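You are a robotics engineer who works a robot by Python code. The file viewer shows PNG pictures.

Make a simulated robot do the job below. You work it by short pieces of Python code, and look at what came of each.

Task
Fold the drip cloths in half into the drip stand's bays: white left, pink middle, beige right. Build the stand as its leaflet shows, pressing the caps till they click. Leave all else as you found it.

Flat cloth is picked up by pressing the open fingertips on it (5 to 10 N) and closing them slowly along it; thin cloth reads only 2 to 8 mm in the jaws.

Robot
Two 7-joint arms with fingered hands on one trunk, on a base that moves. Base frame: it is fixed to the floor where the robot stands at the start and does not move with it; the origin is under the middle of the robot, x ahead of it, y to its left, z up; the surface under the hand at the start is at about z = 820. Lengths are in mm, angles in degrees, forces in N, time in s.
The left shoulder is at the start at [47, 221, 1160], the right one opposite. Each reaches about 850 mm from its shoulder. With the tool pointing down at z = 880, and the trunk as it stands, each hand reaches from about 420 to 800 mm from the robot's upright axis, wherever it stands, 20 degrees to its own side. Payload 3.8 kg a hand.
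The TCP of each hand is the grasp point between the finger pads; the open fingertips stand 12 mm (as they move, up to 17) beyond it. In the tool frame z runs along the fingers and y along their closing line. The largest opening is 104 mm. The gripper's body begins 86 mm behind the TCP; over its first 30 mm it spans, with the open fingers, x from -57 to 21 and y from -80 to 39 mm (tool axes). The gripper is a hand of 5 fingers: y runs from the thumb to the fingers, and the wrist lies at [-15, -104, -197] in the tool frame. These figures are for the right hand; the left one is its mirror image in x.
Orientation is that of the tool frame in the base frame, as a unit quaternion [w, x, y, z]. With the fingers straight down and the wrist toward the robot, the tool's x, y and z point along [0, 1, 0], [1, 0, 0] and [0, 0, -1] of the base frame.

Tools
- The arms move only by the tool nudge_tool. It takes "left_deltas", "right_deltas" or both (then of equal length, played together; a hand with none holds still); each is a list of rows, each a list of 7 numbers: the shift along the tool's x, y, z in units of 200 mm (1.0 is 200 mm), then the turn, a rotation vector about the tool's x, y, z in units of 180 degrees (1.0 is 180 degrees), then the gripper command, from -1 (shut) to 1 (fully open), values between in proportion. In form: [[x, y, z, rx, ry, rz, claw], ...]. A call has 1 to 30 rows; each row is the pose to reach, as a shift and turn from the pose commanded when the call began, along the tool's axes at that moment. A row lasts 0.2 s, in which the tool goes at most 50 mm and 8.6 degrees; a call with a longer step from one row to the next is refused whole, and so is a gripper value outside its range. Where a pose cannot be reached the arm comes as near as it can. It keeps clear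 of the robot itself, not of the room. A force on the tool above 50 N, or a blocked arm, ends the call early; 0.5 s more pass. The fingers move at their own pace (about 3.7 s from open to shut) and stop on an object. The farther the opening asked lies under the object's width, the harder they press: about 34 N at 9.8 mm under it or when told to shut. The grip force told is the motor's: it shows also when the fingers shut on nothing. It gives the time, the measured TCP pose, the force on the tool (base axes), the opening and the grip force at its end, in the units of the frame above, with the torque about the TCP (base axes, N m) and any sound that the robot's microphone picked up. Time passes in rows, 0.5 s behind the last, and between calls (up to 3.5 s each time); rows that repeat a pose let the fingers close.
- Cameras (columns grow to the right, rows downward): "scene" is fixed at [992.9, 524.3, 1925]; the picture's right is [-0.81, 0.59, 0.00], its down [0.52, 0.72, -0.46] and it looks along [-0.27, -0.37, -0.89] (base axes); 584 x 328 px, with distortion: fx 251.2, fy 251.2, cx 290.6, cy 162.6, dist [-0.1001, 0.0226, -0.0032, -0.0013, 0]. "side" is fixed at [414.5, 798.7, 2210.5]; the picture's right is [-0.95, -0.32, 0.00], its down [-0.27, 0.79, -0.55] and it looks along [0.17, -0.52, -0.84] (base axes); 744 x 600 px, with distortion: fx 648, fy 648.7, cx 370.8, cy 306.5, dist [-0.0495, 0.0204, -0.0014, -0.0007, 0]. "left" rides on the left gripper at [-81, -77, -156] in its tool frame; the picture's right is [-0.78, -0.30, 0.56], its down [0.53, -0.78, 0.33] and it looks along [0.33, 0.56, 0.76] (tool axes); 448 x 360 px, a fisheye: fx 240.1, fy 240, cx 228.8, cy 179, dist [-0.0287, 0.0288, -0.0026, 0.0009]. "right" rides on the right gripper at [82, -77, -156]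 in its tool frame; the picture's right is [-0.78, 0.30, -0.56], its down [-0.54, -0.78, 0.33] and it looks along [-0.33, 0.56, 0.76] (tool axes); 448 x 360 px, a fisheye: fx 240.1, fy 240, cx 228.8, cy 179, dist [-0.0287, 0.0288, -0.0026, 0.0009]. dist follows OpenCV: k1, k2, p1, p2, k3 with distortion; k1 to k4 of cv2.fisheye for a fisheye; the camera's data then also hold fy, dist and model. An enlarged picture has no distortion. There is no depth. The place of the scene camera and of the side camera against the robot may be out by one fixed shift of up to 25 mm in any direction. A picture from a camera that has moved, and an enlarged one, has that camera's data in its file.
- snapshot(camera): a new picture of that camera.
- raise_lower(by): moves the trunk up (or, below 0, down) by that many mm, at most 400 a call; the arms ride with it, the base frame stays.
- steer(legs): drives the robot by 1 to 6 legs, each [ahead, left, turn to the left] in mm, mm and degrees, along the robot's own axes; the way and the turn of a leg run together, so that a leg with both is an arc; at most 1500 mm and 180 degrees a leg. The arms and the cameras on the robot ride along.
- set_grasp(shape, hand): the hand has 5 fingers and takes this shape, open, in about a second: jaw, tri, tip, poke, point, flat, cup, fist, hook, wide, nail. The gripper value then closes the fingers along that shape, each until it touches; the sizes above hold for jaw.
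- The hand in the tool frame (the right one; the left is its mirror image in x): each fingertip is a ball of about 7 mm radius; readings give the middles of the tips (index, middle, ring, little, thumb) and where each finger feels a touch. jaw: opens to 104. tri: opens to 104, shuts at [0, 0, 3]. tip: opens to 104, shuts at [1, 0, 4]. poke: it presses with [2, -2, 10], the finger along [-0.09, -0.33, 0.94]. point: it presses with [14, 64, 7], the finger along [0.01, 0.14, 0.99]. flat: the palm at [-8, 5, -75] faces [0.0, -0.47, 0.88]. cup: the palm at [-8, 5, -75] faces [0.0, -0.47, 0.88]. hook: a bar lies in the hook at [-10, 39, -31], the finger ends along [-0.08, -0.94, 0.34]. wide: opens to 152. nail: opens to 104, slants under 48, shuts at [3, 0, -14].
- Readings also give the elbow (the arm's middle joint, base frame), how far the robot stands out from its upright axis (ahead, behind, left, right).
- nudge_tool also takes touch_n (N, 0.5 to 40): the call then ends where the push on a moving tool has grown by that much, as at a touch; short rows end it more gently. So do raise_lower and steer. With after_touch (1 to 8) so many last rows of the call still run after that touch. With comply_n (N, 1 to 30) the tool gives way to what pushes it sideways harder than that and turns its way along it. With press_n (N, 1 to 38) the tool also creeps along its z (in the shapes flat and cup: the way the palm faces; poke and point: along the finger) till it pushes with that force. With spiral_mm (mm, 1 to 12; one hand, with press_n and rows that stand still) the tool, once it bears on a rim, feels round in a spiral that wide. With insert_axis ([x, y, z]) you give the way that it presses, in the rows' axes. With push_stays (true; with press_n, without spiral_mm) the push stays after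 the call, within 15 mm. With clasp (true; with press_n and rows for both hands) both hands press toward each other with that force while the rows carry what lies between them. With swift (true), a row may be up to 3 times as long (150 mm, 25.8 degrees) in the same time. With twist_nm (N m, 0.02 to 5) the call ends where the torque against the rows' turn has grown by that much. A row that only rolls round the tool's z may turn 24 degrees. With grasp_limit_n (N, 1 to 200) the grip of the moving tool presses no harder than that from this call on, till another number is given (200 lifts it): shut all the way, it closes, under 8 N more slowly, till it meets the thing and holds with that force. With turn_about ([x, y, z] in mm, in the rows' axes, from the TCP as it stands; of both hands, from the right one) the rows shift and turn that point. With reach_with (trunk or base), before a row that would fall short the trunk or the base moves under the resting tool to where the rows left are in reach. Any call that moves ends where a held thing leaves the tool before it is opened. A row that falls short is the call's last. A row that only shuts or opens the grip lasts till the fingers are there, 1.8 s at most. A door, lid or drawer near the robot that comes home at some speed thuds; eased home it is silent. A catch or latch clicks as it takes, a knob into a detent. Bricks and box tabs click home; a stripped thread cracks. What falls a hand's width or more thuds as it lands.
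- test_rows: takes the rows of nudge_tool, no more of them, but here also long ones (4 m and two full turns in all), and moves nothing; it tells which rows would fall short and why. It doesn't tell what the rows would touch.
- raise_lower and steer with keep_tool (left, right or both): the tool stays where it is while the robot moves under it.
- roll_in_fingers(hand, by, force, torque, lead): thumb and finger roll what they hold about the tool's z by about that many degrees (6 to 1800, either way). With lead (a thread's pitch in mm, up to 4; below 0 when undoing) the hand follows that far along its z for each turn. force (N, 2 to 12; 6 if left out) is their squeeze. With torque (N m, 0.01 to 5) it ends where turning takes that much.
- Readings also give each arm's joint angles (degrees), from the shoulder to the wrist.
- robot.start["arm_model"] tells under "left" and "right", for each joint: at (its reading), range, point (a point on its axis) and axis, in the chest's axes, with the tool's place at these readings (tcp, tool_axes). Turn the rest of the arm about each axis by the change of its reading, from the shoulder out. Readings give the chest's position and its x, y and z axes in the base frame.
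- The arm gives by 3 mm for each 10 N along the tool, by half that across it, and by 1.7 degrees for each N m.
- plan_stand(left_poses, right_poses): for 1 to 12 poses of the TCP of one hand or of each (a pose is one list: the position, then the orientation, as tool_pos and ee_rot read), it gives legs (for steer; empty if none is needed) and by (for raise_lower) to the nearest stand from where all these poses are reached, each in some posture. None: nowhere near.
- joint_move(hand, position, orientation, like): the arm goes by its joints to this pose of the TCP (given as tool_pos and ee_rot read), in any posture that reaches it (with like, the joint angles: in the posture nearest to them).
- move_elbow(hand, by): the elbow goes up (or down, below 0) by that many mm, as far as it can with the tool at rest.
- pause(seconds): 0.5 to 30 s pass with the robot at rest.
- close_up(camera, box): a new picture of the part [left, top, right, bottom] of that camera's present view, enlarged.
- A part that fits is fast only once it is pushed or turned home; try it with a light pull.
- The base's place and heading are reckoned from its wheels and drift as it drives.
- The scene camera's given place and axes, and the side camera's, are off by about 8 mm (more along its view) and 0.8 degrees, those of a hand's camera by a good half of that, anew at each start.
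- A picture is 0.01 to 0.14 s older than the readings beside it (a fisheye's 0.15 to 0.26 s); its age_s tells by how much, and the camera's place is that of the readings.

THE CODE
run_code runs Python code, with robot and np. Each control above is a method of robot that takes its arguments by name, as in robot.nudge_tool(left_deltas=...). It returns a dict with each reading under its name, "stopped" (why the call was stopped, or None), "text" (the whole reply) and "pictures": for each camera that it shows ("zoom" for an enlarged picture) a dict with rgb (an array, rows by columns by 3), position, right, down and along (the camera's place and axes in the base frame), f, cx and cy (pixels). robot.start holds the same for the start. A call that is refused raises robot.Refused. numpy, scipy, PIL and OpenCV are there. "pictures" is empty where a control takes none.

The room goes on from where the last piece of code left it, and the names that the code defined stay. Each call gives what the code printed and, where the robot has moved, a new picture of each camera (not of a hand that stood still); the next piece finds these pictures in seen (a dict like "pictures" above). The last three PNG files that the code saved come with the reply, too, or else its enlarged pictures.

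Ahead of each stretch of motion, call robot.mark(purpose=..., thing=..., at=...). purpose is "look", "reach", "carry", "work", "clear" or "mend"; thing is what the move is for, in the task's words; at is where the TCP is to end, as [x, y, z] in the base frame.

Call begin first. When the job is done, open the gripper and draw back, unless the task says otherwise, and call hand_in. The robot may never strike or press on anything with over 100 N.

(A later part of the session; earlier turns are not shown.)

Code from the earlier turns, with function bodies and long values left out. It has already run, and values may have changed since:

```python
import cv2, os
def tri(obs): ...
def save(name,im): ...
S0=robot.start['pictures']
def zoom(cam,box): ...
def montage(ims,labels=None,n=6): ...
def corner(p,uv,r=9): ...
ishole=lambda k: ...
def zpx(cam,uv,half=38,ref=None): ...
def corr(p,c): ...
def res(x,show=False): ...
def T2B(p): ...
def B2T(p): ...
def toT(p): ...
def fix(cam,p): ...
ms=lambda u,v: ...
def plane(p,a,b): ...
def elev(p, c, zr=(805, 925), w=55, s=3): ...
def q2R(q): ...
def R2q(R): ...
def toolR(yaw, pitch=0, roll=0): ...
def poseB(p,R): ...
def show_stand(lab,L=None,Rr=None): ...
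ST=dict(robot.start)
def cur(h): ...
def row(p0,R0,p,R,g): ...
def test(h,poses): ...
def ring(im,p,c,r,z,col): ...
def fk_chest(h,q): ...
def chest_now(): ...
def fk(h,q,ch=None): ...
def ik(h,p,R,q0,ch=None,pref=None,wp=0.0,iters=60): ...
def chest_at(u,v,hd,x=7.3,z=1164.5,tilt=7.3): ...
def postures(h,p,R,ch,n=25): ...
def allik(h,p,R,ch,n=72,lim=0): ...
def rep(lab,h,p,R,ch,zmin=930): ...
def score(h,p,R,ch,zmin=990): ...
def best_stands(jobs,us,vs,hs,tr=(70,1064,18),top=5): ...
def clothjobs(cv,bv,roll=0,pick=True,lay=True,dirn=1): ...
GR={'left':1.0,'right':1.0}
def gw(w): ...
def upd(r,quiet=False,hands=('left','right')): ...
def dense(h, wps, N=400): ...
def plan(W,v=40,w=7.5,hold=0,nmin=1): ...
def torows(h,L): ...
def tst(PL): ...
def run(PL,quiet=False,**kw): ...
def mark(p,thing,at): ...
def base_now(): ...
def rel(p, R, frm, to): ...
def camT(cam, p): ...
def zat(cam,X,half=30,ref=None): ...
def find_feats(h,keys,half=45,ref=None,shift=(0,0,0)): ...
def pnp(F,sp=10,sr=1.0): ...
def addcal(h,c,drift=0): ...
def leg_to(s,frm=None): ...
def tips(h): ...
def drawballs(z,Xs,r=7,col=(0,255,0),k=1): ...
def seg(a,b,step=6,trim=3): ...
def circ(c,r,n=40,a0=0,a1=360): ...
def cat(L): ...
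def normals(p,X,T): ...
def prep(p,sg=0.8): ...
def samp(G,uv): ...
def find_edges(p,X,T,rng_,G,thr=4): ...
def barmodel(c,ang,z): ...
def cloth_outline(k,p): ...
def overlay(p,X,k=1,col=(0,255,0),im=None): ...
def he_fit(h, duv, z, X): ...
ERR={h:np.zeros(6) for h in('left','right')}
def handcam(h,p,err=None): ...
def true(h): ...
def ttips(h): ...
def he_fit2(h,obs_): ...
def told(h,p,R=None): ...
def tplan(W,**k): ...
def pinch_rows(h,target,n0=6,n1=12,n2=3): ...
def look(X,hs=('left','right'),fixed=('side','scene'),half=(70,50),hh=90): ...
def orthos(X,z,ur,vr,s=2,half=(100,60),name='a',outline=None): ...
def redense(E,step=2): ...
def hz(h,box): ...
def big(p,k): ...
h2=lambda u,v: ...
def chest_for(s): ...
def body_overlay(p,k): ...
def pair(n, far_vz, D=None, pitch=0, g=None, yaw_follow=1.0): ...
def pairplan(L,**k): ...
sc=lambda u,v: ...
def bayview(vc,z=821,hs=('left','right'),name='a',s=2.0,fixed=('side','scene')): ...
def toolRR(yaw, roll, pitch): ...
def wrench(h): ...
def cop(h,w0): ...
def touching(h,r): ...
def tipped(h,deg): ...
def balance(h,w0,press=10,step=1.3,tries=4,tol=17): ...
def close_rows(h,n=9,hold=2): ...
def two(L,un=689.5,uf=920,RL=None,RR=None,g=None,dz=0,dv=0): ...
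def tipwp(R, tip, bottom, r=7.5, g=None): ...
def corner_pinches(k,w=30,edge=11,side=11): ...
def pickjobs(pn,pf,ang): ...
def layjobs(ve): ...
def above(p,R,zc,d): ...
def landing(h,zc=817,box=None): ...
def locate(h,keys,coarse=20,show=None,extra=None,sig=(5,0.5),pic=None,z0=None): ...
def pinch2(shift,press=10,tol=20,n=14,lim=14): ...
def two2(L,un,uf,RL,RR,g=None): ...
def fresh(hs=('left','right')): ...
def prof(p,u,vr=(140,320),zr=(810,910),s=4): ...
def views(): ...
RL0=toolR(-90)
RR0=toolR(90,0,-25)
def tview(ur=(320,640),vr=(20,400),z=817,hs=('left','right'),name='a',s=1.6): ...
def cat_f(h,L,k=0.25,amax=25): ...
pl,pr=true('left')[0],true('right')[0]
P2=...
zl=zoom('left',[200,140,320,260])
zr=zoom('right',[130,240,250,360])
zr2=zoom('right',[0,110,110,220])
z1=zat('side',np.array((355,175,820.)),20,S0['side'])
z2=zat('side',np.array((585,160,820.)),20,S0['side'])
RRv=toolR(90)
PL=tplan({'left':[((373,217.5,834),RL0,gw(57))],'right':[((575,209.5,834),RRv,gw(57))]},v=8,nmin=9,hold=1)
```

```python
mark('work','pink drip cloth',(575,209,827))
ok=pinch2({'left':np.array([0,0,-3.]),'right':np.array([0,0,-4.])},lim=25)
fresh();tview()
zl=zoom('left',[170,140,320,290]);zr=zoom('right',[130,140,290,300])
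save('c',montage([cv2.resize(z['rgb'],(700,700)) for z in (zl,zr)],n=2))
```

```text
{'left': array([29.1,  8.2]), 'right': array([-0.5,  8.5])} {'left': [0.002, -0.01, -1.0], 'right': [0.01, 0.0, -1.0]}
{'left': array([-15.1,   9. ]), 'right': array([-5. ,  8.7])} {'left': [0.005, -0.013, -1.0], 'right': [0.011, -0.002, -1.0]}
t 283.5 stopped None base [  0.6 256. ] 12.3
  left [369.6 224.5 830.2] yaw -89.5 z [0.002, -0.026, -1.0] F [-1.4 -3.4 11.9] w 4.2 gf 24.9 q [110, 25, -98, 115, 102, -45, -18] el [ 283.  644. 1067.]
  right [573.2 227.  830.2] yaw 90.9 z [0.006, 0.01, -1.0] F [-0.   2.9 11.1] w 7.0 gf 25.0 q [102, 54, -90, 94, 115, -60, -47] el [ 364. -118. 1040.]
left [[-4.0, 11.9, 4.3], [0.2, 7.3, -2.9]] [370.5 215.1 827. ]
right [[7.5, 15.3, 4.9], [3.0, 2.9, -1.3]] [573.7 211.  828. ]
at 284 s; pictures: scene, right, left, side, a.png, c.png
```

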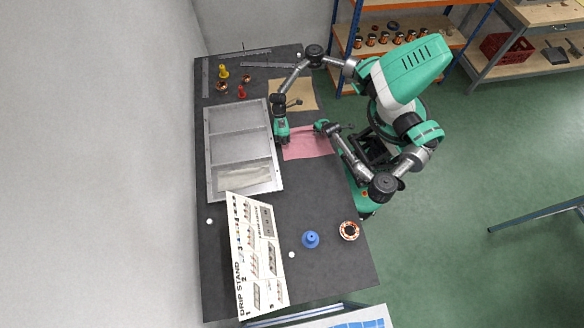

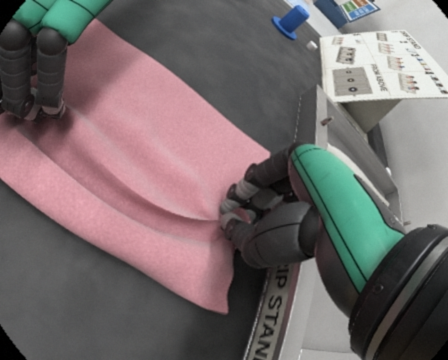

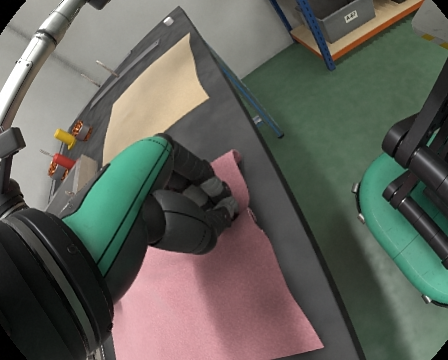

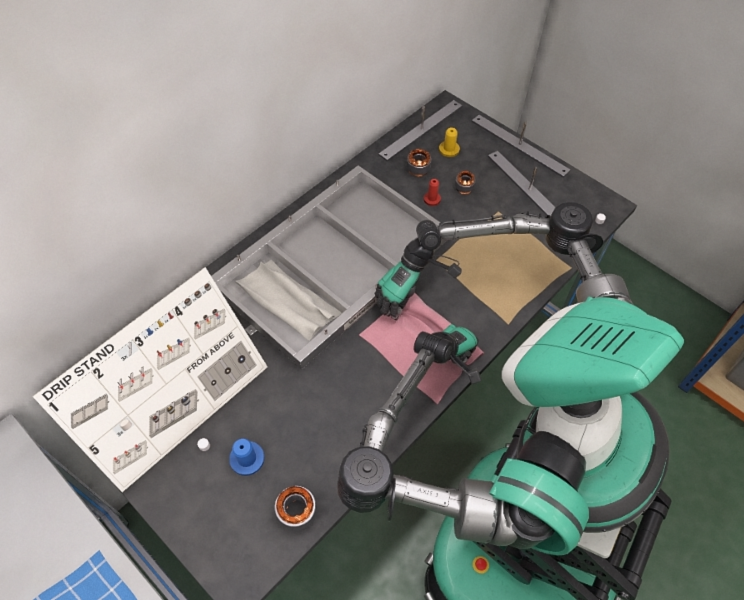

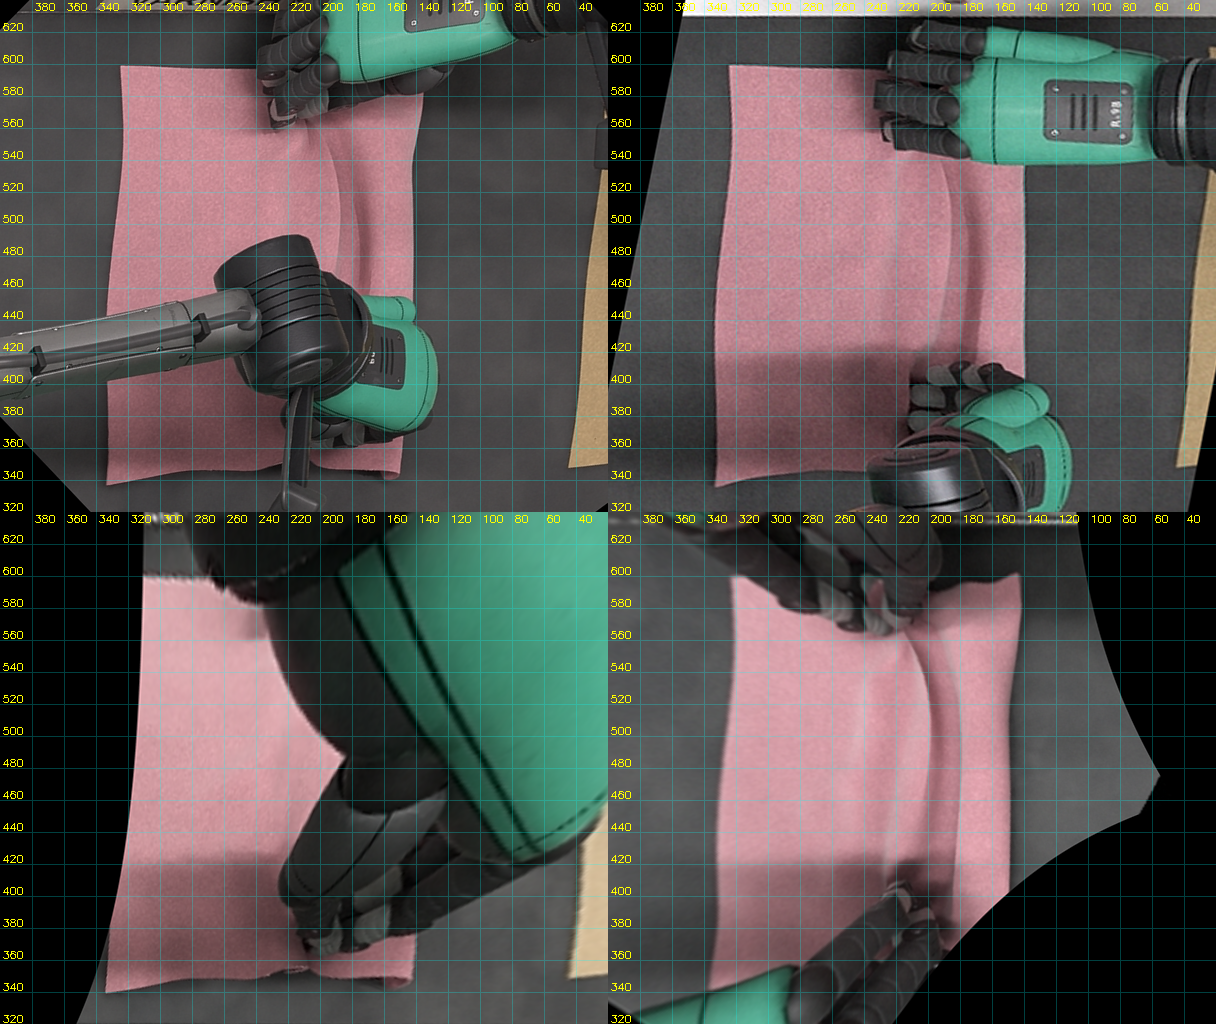

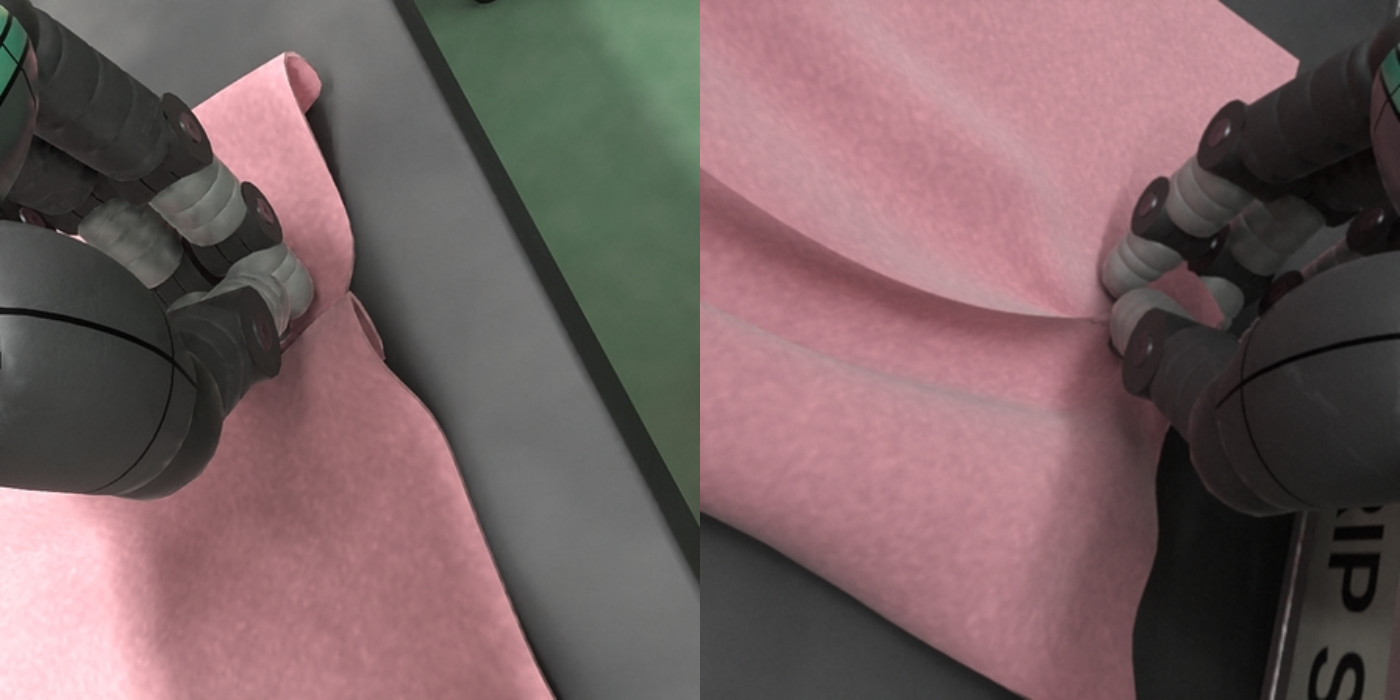

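```python
mark('mend','pink drip cloth',(372,220,828))
Rp=toolR(-90,1.3)
PL=tplan({'left':[((371,216,836),RL0,gw(14)),((372,220,838),Rp,gw(27)),((372,220,833),Rp,gw(27))]},v=4,nmin=6,hold=2)
r=run(PL);fresh(('left',));print(ttips('left'))
save('a',landing('left',box=[170,140,320,290]))
```

```text
t 286.2 stopped None base [  0.6 256. ] 12.3
  left [372.9 231.2 831. ] yaw -89.3 z [0.0, -0.018, -1.0] F [0.1 0.5 1.1] w 27.2 gf 0.0 q [109, 26, -98, 115, 102, -46, -18] el [ 281.  648. 1066.]
  >> right_touch: [[7.8, 15.4, 13.2], -, -, -, -]
[[367.7 201.1 824.1]
 [385.1 200.7 823.9]
 [402.2 200.9 828.7]
 [416.9 198.9 841.2]
 [372.9 244.9 824.1]]
at 286 s; pictures: scene, left, side, a.png
```

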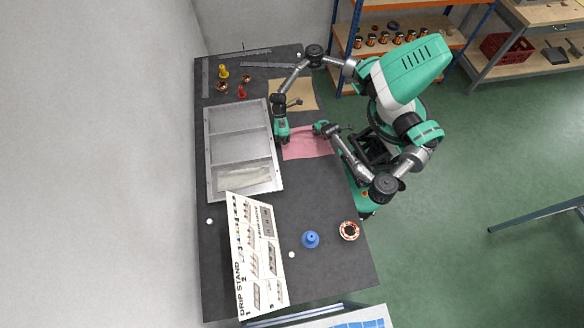

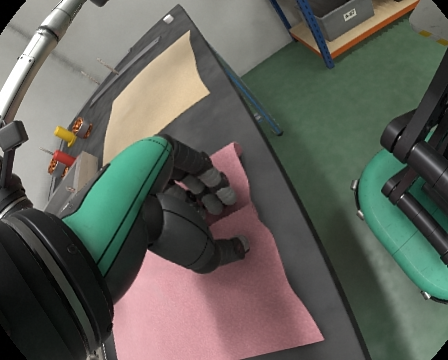

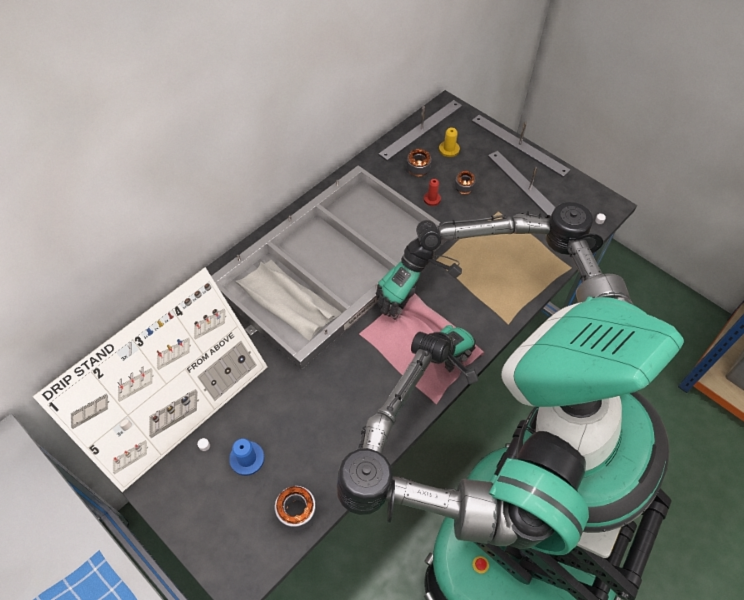

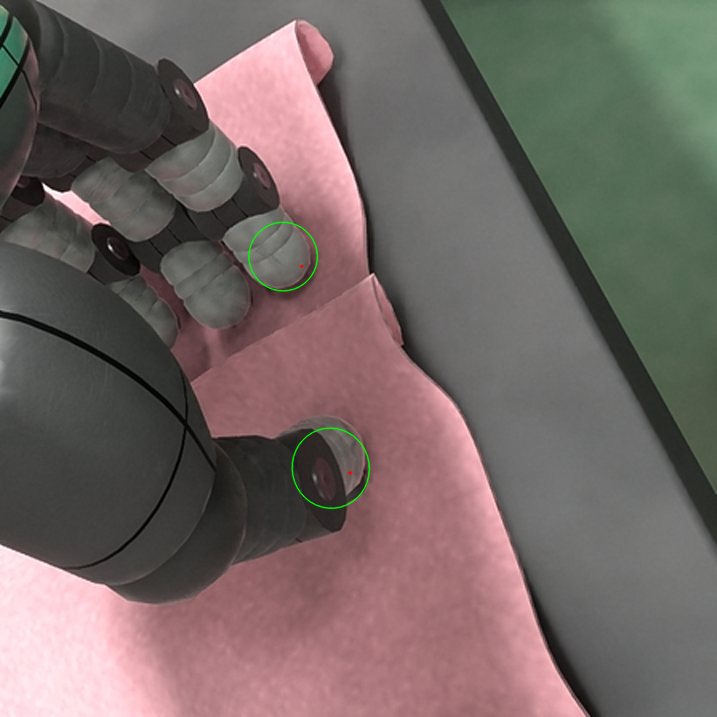

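```python
p,R=cur('left');Wl0=wrench('left')-np.array([0,0,1.0,0,0,0])
L=[(p,R,GR['left'])]*5+[(p,toolR(-89.3,1.0-0.4*k/10),gw(27+4.5*k)) for k in range(1,11)];L+=[L[-1]]*3
r=run({'left':L},press_n=8);fresh(('left',));print(ttips('left'),cop('left',Wl0))
save('b',landing('left',box=[170,140,320,290]));tview(hs=('left',))
```

```text
t 291.7 stopped None base [  0.6 256. ] 12.3
  left [373.1 232.  829.9] yaw -89.5 z [0.0, -0.01, -1.0] F [-0.6  2.2  8.3] w 71.2 gf 0.2 q [109, 26, -98, 115, 102, -47, -18] el [ 282.  647. 1065.]
  >> right_touch: [[8.4, 15.8, 13.0], -, -, -, -]
[[368.1 179.1 823.1]
 [384.8 179.8 824.5]
 [401.6 180.  826.3]
 [417.2 177.2 840.5]
 [373.8 267.6 823.9]] (np.float64(-12.39035462212654), np.float64(8.200000000000001))
at 292 s; pictures: scene, left, side, b.png, a.png
```

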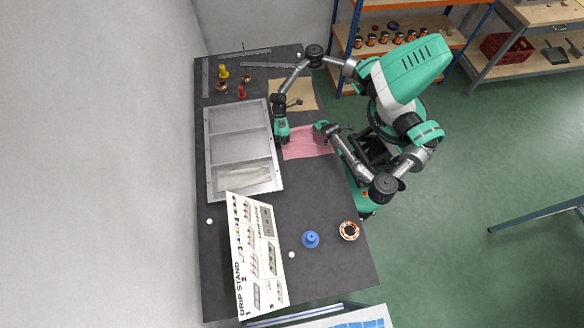

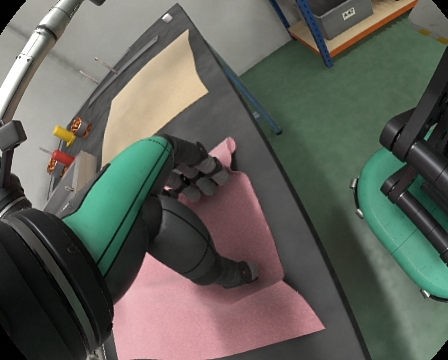

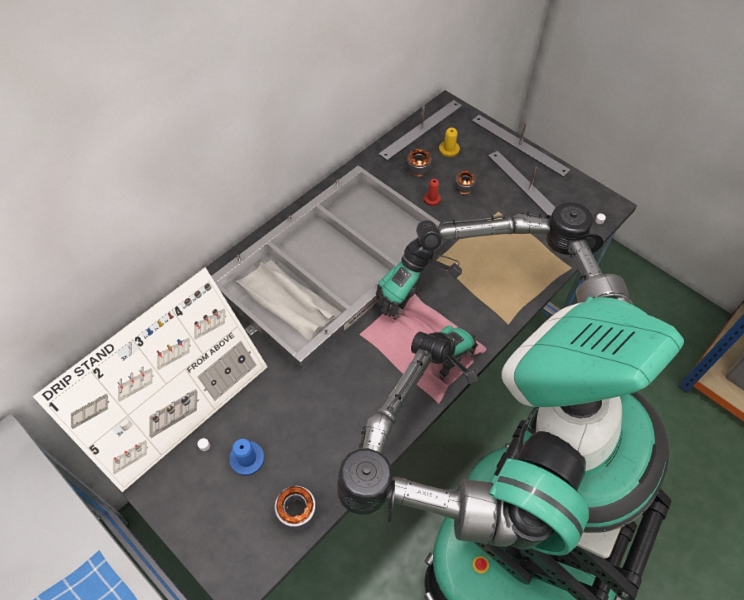

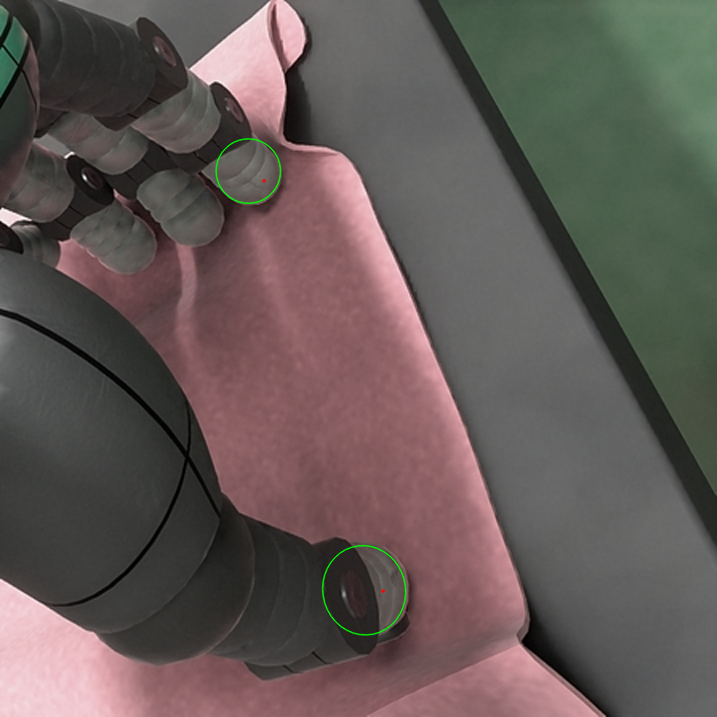

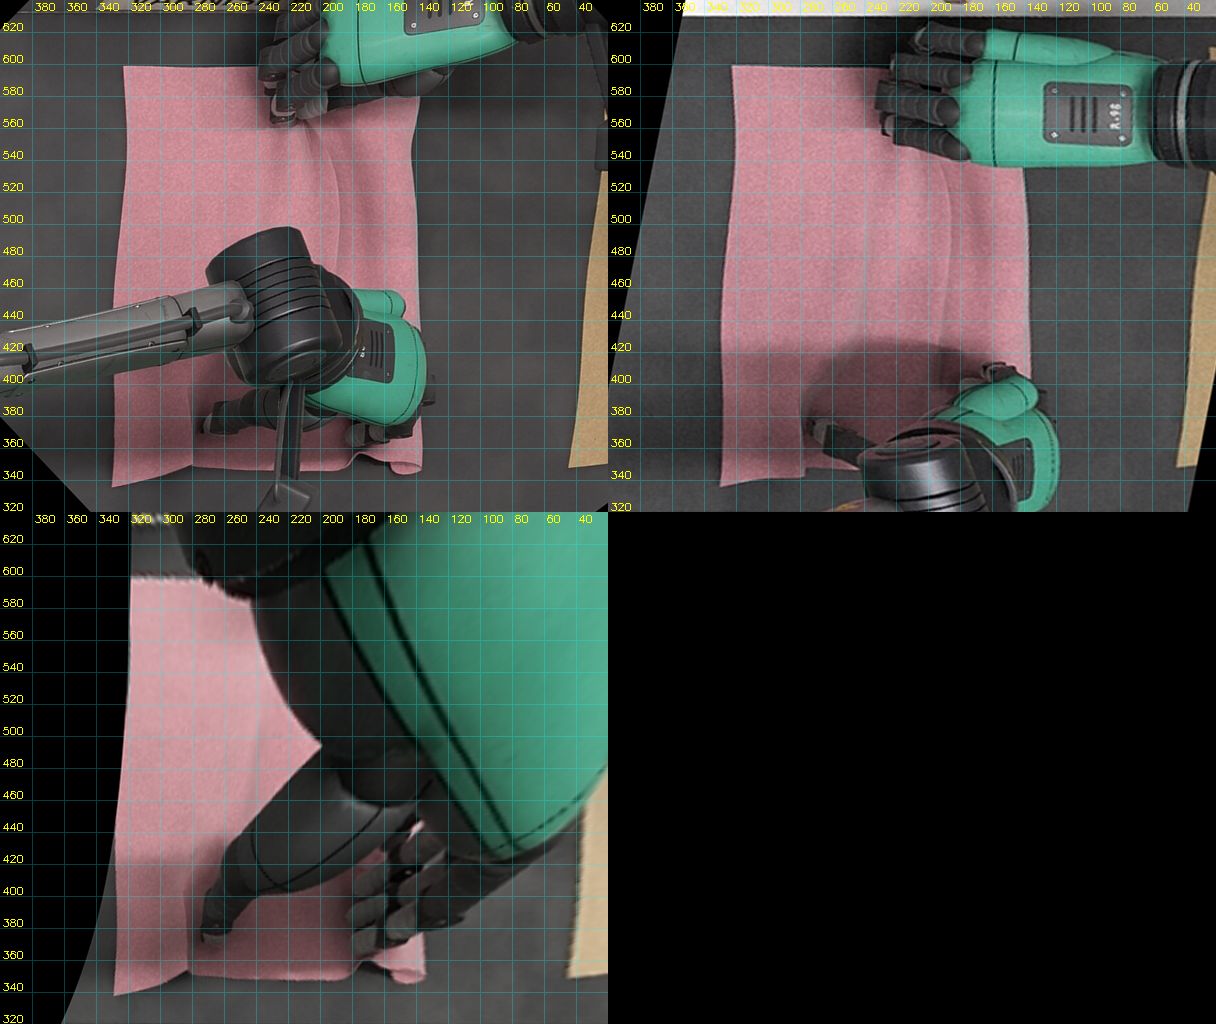

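```python
mark('work','pink drip cloth',(372,222,827))
def ramp_rows(h,w0,w1,n,dtilt,hold=2):
    p,R=cur(h);return [(*tipped(h,dtilt*k/n),gw(w0+(w1-w0)*k/n)) for k in range(1,n+1)]+[(*tipped(h,dtilt),gw(w1))]*hold
r=run({'left':ramp_rows('left',72,38,8,0.5)},press_n=9);fresh(('left',));print(ttips('left'),cop('left',Wl0))
save('b',landing('left',box=[170,140,320,290]));tview(hs=('left',))
```

```text
t 294.2 stopped None base [  0.6 255.9] 12.3
  left [373.1 229.8 830.1] yaw -89.2 z [0.005, -0.023, -1.0] F [ 0.4 -2.1  8.9] w 32.7 gf 0.9 q [109, 26, -98, 115, 102, -46, -18] el [ 281.  648. 1063.]
  >> left_touch: [-, -, -, -, [-3.9, -19.4, 10.5]]
  >> right_touch: [[8.8, 14.5, 13.1], -, -, -, -]
[[368.3 195.9 823.3]
 [385.4 195.6 823.5]
 [401.8 200.9 827.8]
 [416.7 199.  839.5]
 [374.  238.4 823.7]] (np.float64(-1.9275001573315709), np.float64(8.8))
at 294 s; pictures: scene, left, side, b.png, a.png
```

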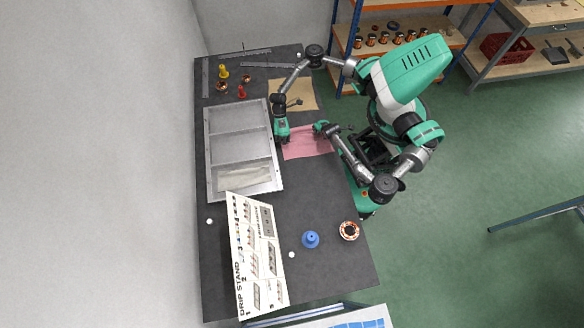

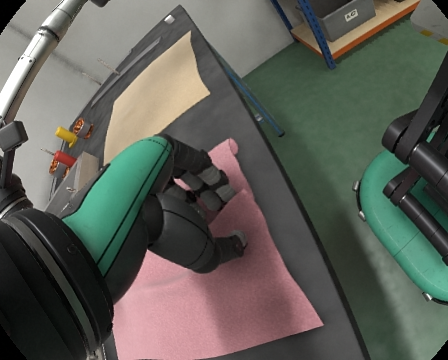

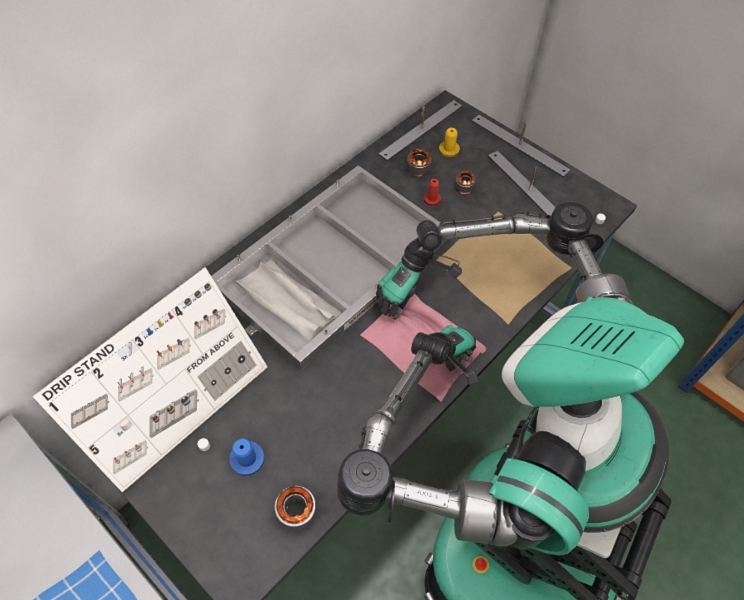

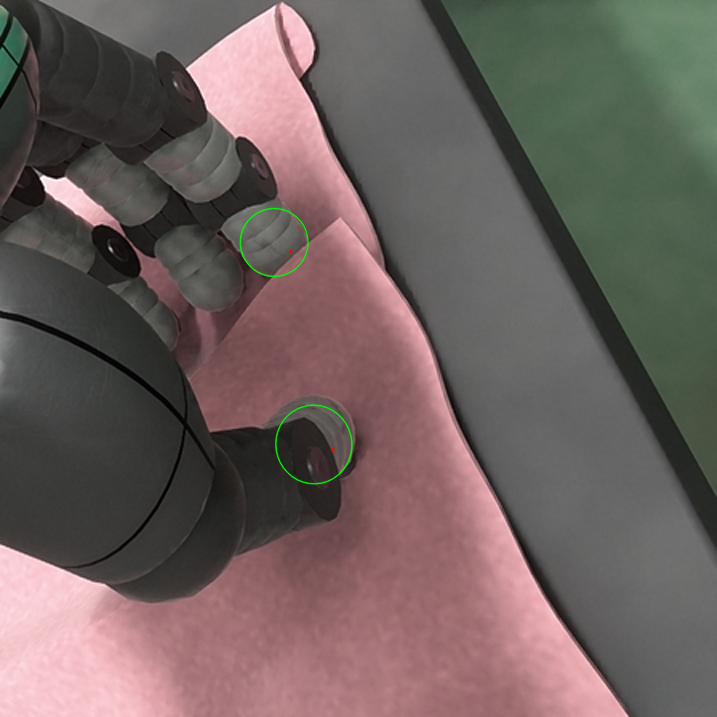

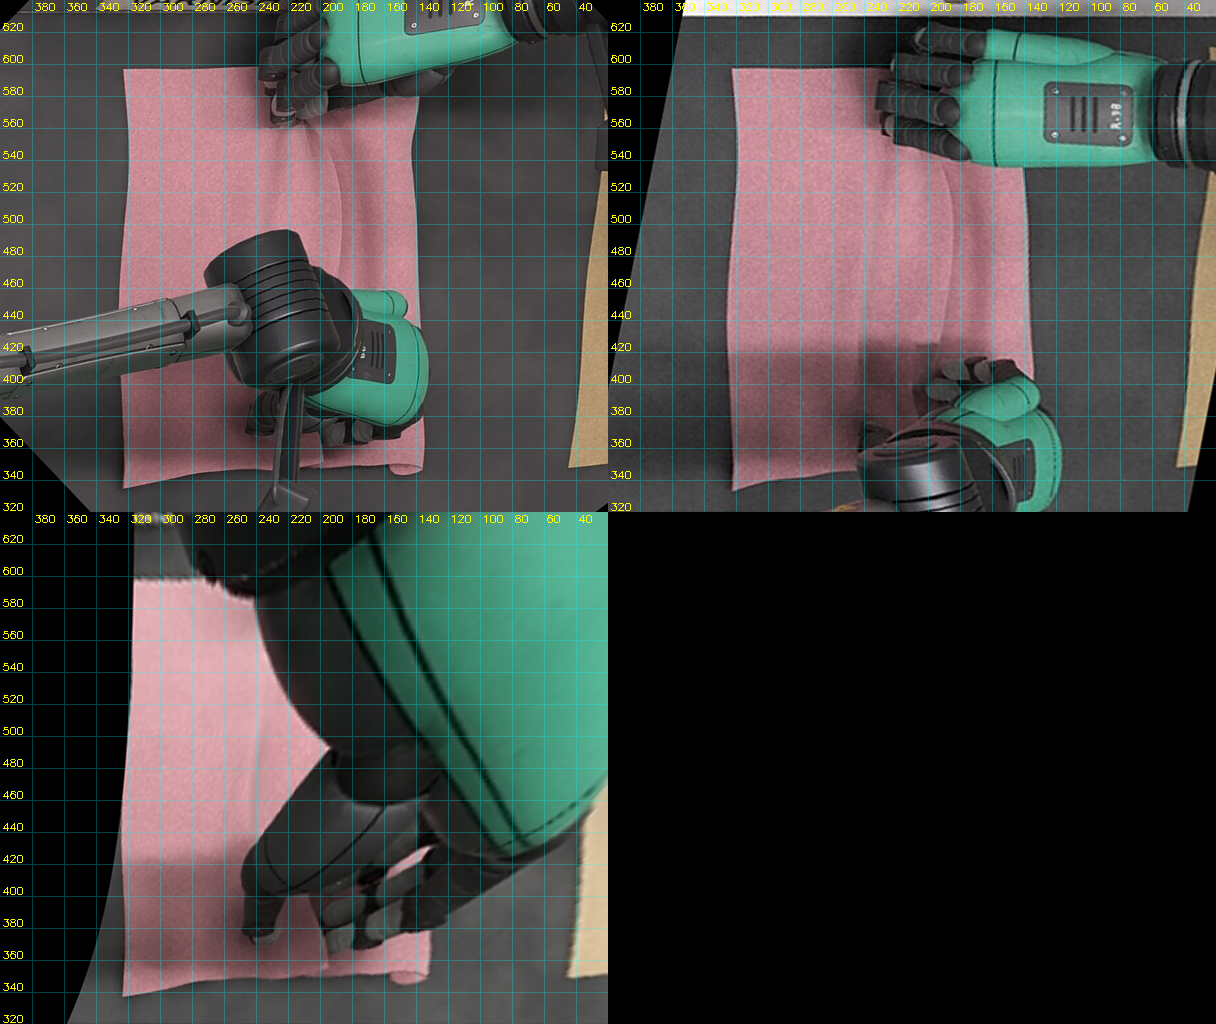

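```python
r=run({'left':ramp_rows('left',36,0,8,1.6,hold=3)},press_n=8);fresh(('left',));print(ST['left_fingertips'],cop('left',Wl0))
zl=zoom('left',[180,160,300,280]);zr=zoom('right',[0,60,110,170])
save('c',montage([cv2.resize(z['rgb'],(700,700)) for z in (zl,zr)],n=2));tview(hs=('left',))
```

```text
t 296.6 stopped None base [  0.7 255.9] 12.3
  left [374.1 231.3 830.5] yaw -89.0 z [0.005, -0.046, -0.999] F [2.  0.2 7.8] w 10.8 gf 24.9 q [108, 28, -97, 115, 102, -45, -19] el [ 278.  653. 1059.]
  >> right_touch: [[7.9, 14.3, 12.9], -, -, -, -]
[[-5.5, 13.5, 3.9], [10.8, 13.6, 2.7], [27.9, 8.8, -0.6], [43.6, 9.9, -12.4], [-1.6, 0.9, -2.2]] (np.float64(19.191063239957426), np.float64(7.699999999999999))
at 297 s; pictures: scene, left, side, c.png, a.png
```

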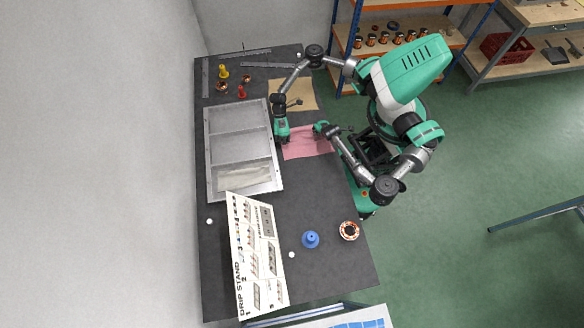

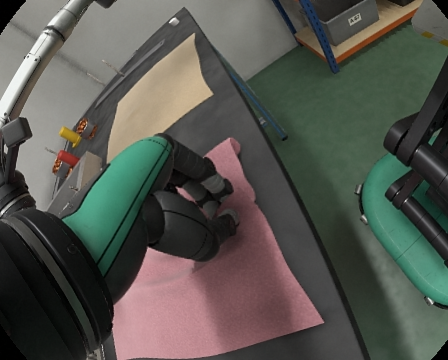

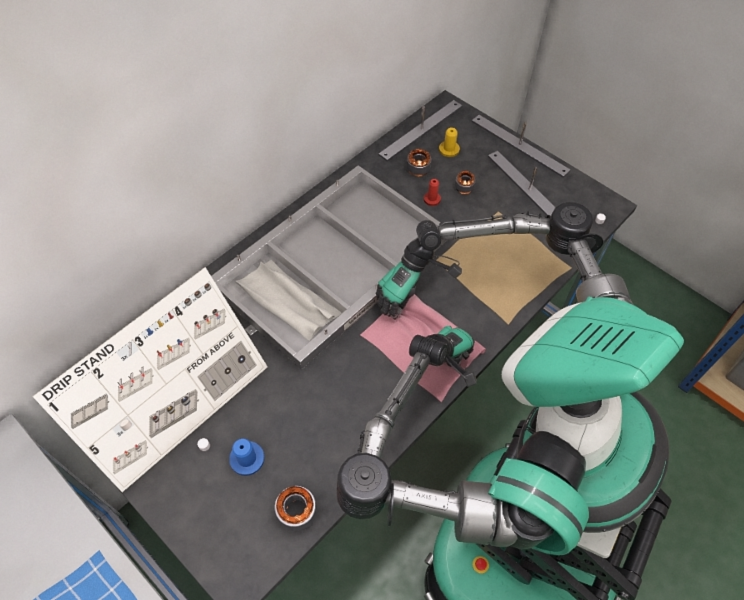

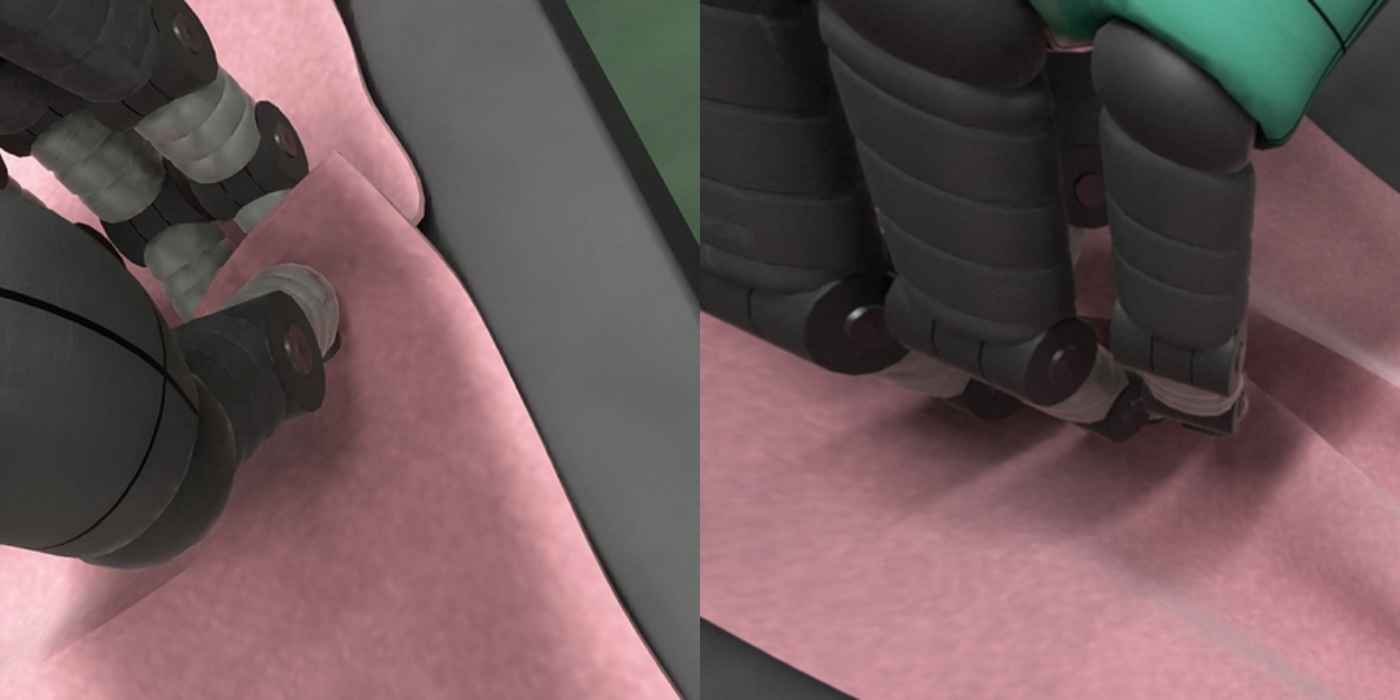

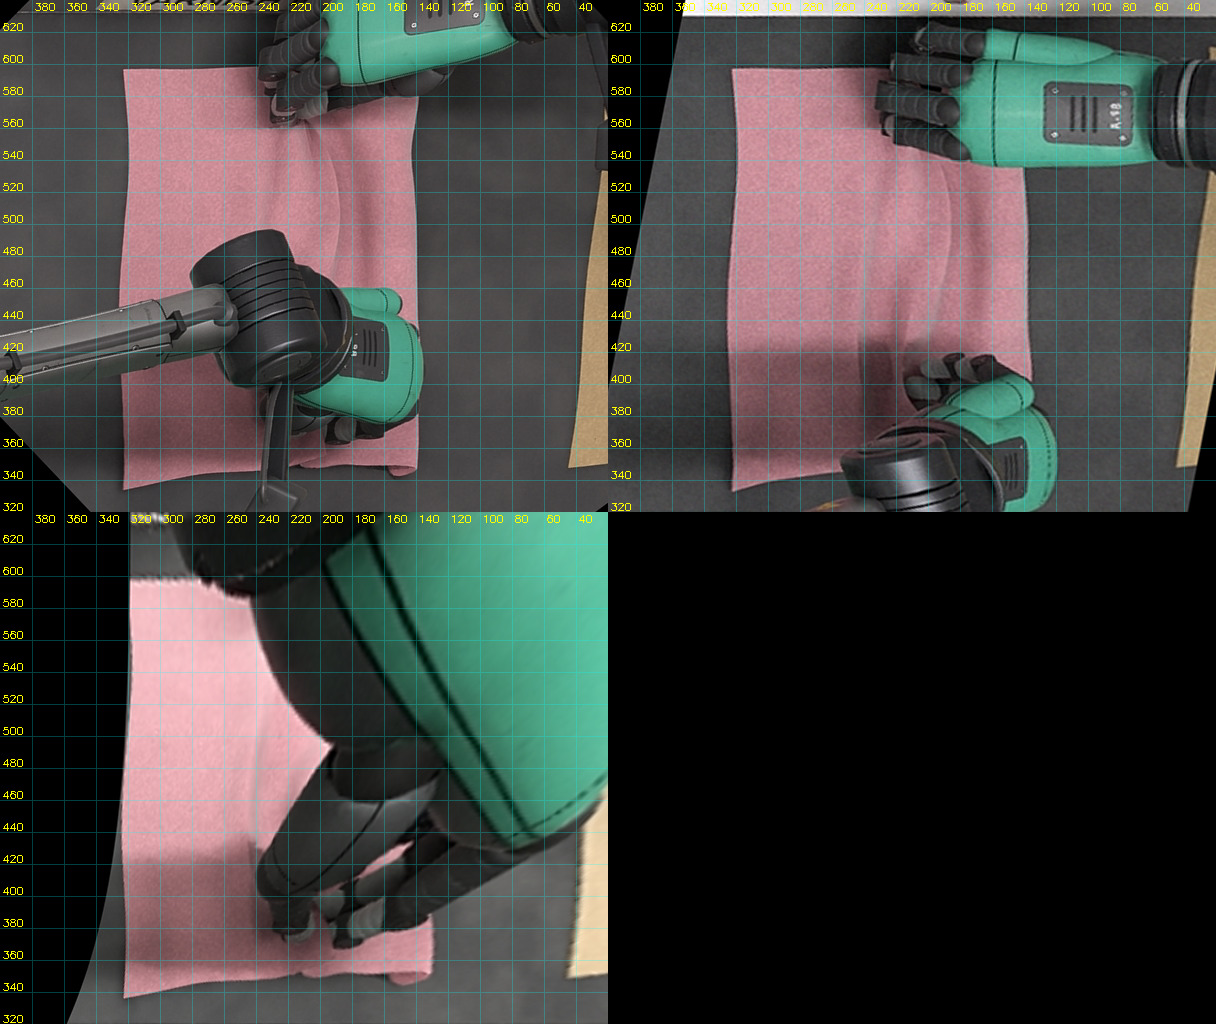

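```python
mark('carry','pink drip cloth',(574,215,960))
W={'left':[((375,222,840),None,None),((376,222,880),RL0,None),((376,222,960),RL0,None)],'right':[((574,211,840),None,None),((574,210,880),RRv,None),((574,210,960),RRv,None)]}
PL=tplan(W,v=13)
if tst(PL):
    r=run(PL);fresh();print(ST['left_fingertips'],ST['right_fingertips'])
    za=zat('side',np.array((475,215,900.)),60,S0['side']);zb=zat('scene',np.array((475,215,900.)),42,S0['scene'])
    save('a',montage([za['rgb'],cv2.resize(zb['rgb'],None,fx=1.8,fy=1.8)],n=2));save('b',montage([big(seen['left'],2),big(seen['right'],2)],n=2))
```

```text
test 12 rows: every row is in reach
t 300.1 stopped None base [  0.6 256. ] 12.3
  left [374.7 231.8 958.7] yaw -89.9 z [-0.004, 0.001, -1.0] F [0.5 0.4 0.1] w 6.3 gf 24.9 q [119, 25, -85, 111, 116, -60, -18] el [ 276.  642. 1116.]
  right [575.7 225.7 955.6] yaw 90.9 z [0.001, -0.012, -1.0] F [-0.4  0.3  0. ] w 3.6 gf 25.5 q [114, 52, -85, 90, 119, -74, -40] el [ 369. -108. 1083.]
[[-9.2, 14.5, 4.7], [10.7, 11.2, 4.3], [28.0, 5.9, 0.1], [43.3, 6.9, -12.6], [-4.6, 0.5, -0.4]] [[4.0, 13.0, 5.0], [-11.8, 8.9, 3.5], [-27.3, 5.3, -0.5], [-43.7, 6.0, -12.8], [1.5, 3.2, -3.2]]
at 301 s; pictures: scene, right, left, side, b.png
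```

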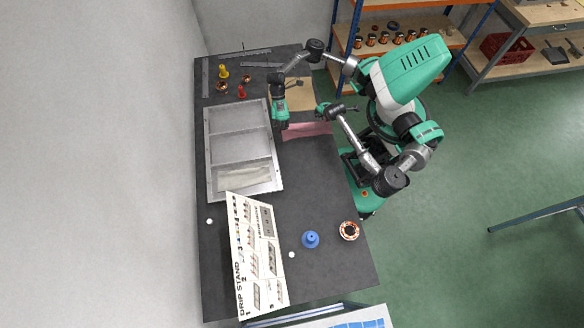

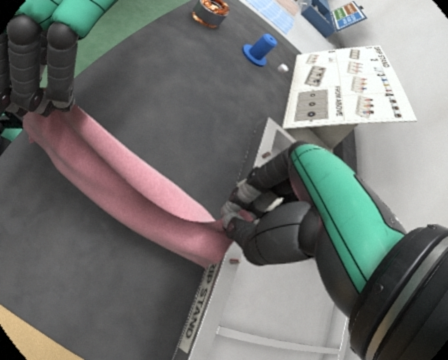

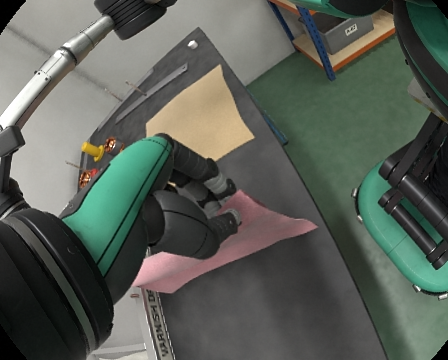

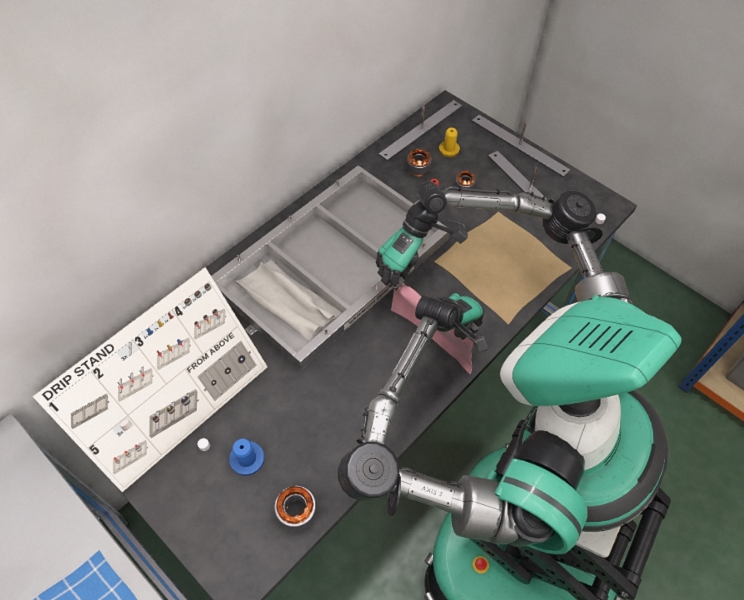

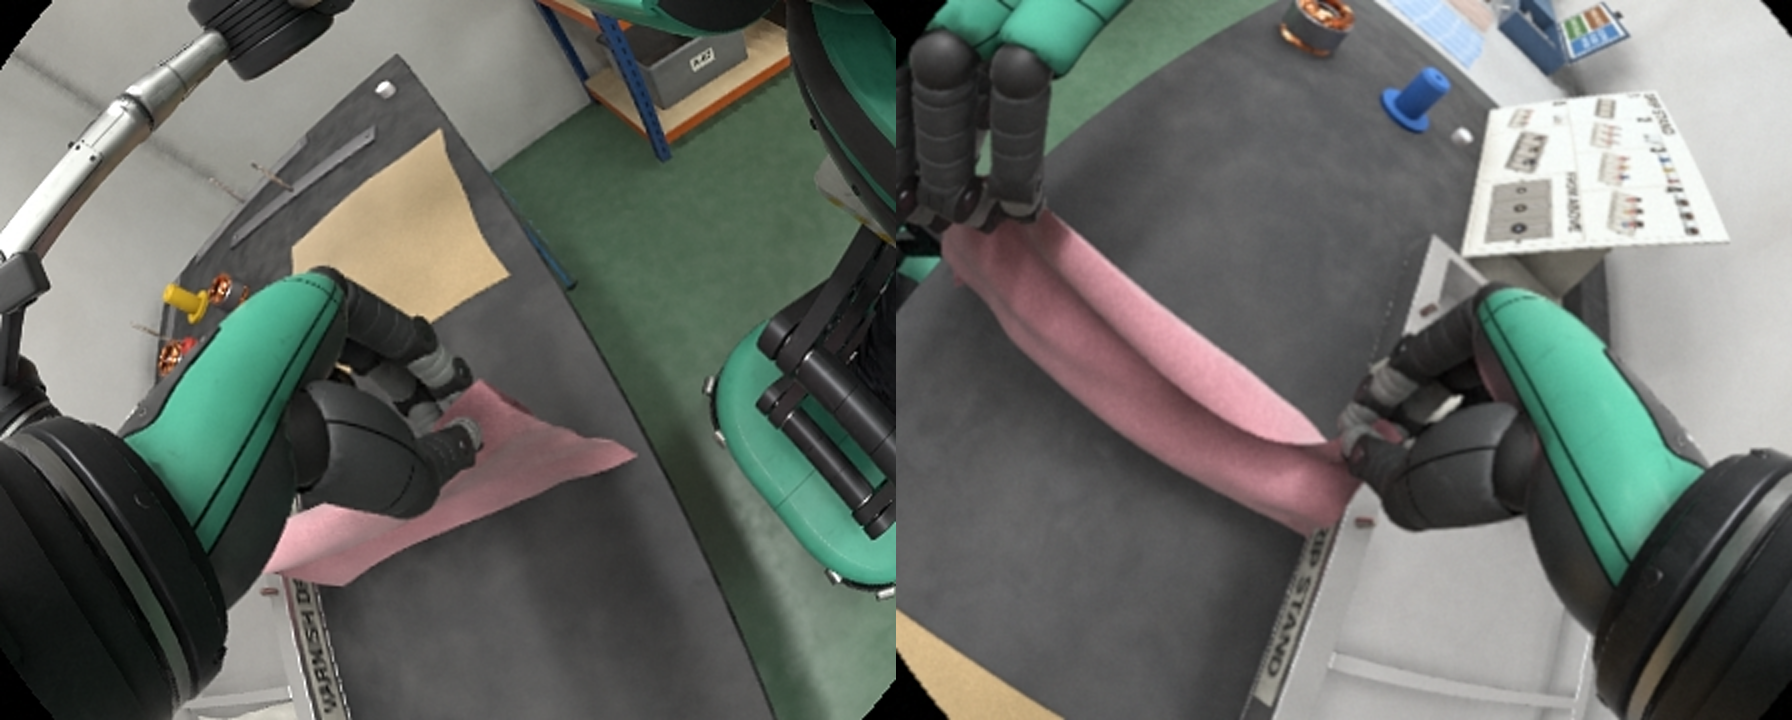

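```python
za=zat('side',np.array((475,215,890.)),55,S0['side']);zb=zat('scene',np.array((475,215,890.)),36,S0['scene'])
save('a',za['rgb']);save('b',cv2.resize(zb['rgb'],None,fx=1.8,fy=1.8))
ZR=handcam('right',zoom('right',[10,80,250,320]));ZL=handcam('left',zoom('left',[210,160,330,280]))
save('c',montage([cv2.resize(z['rgb'],(896,896)) for z in (ZL,ZR)],n=2))
```

```text
at 301 s; pictures: a.png, b.png, c.png
```

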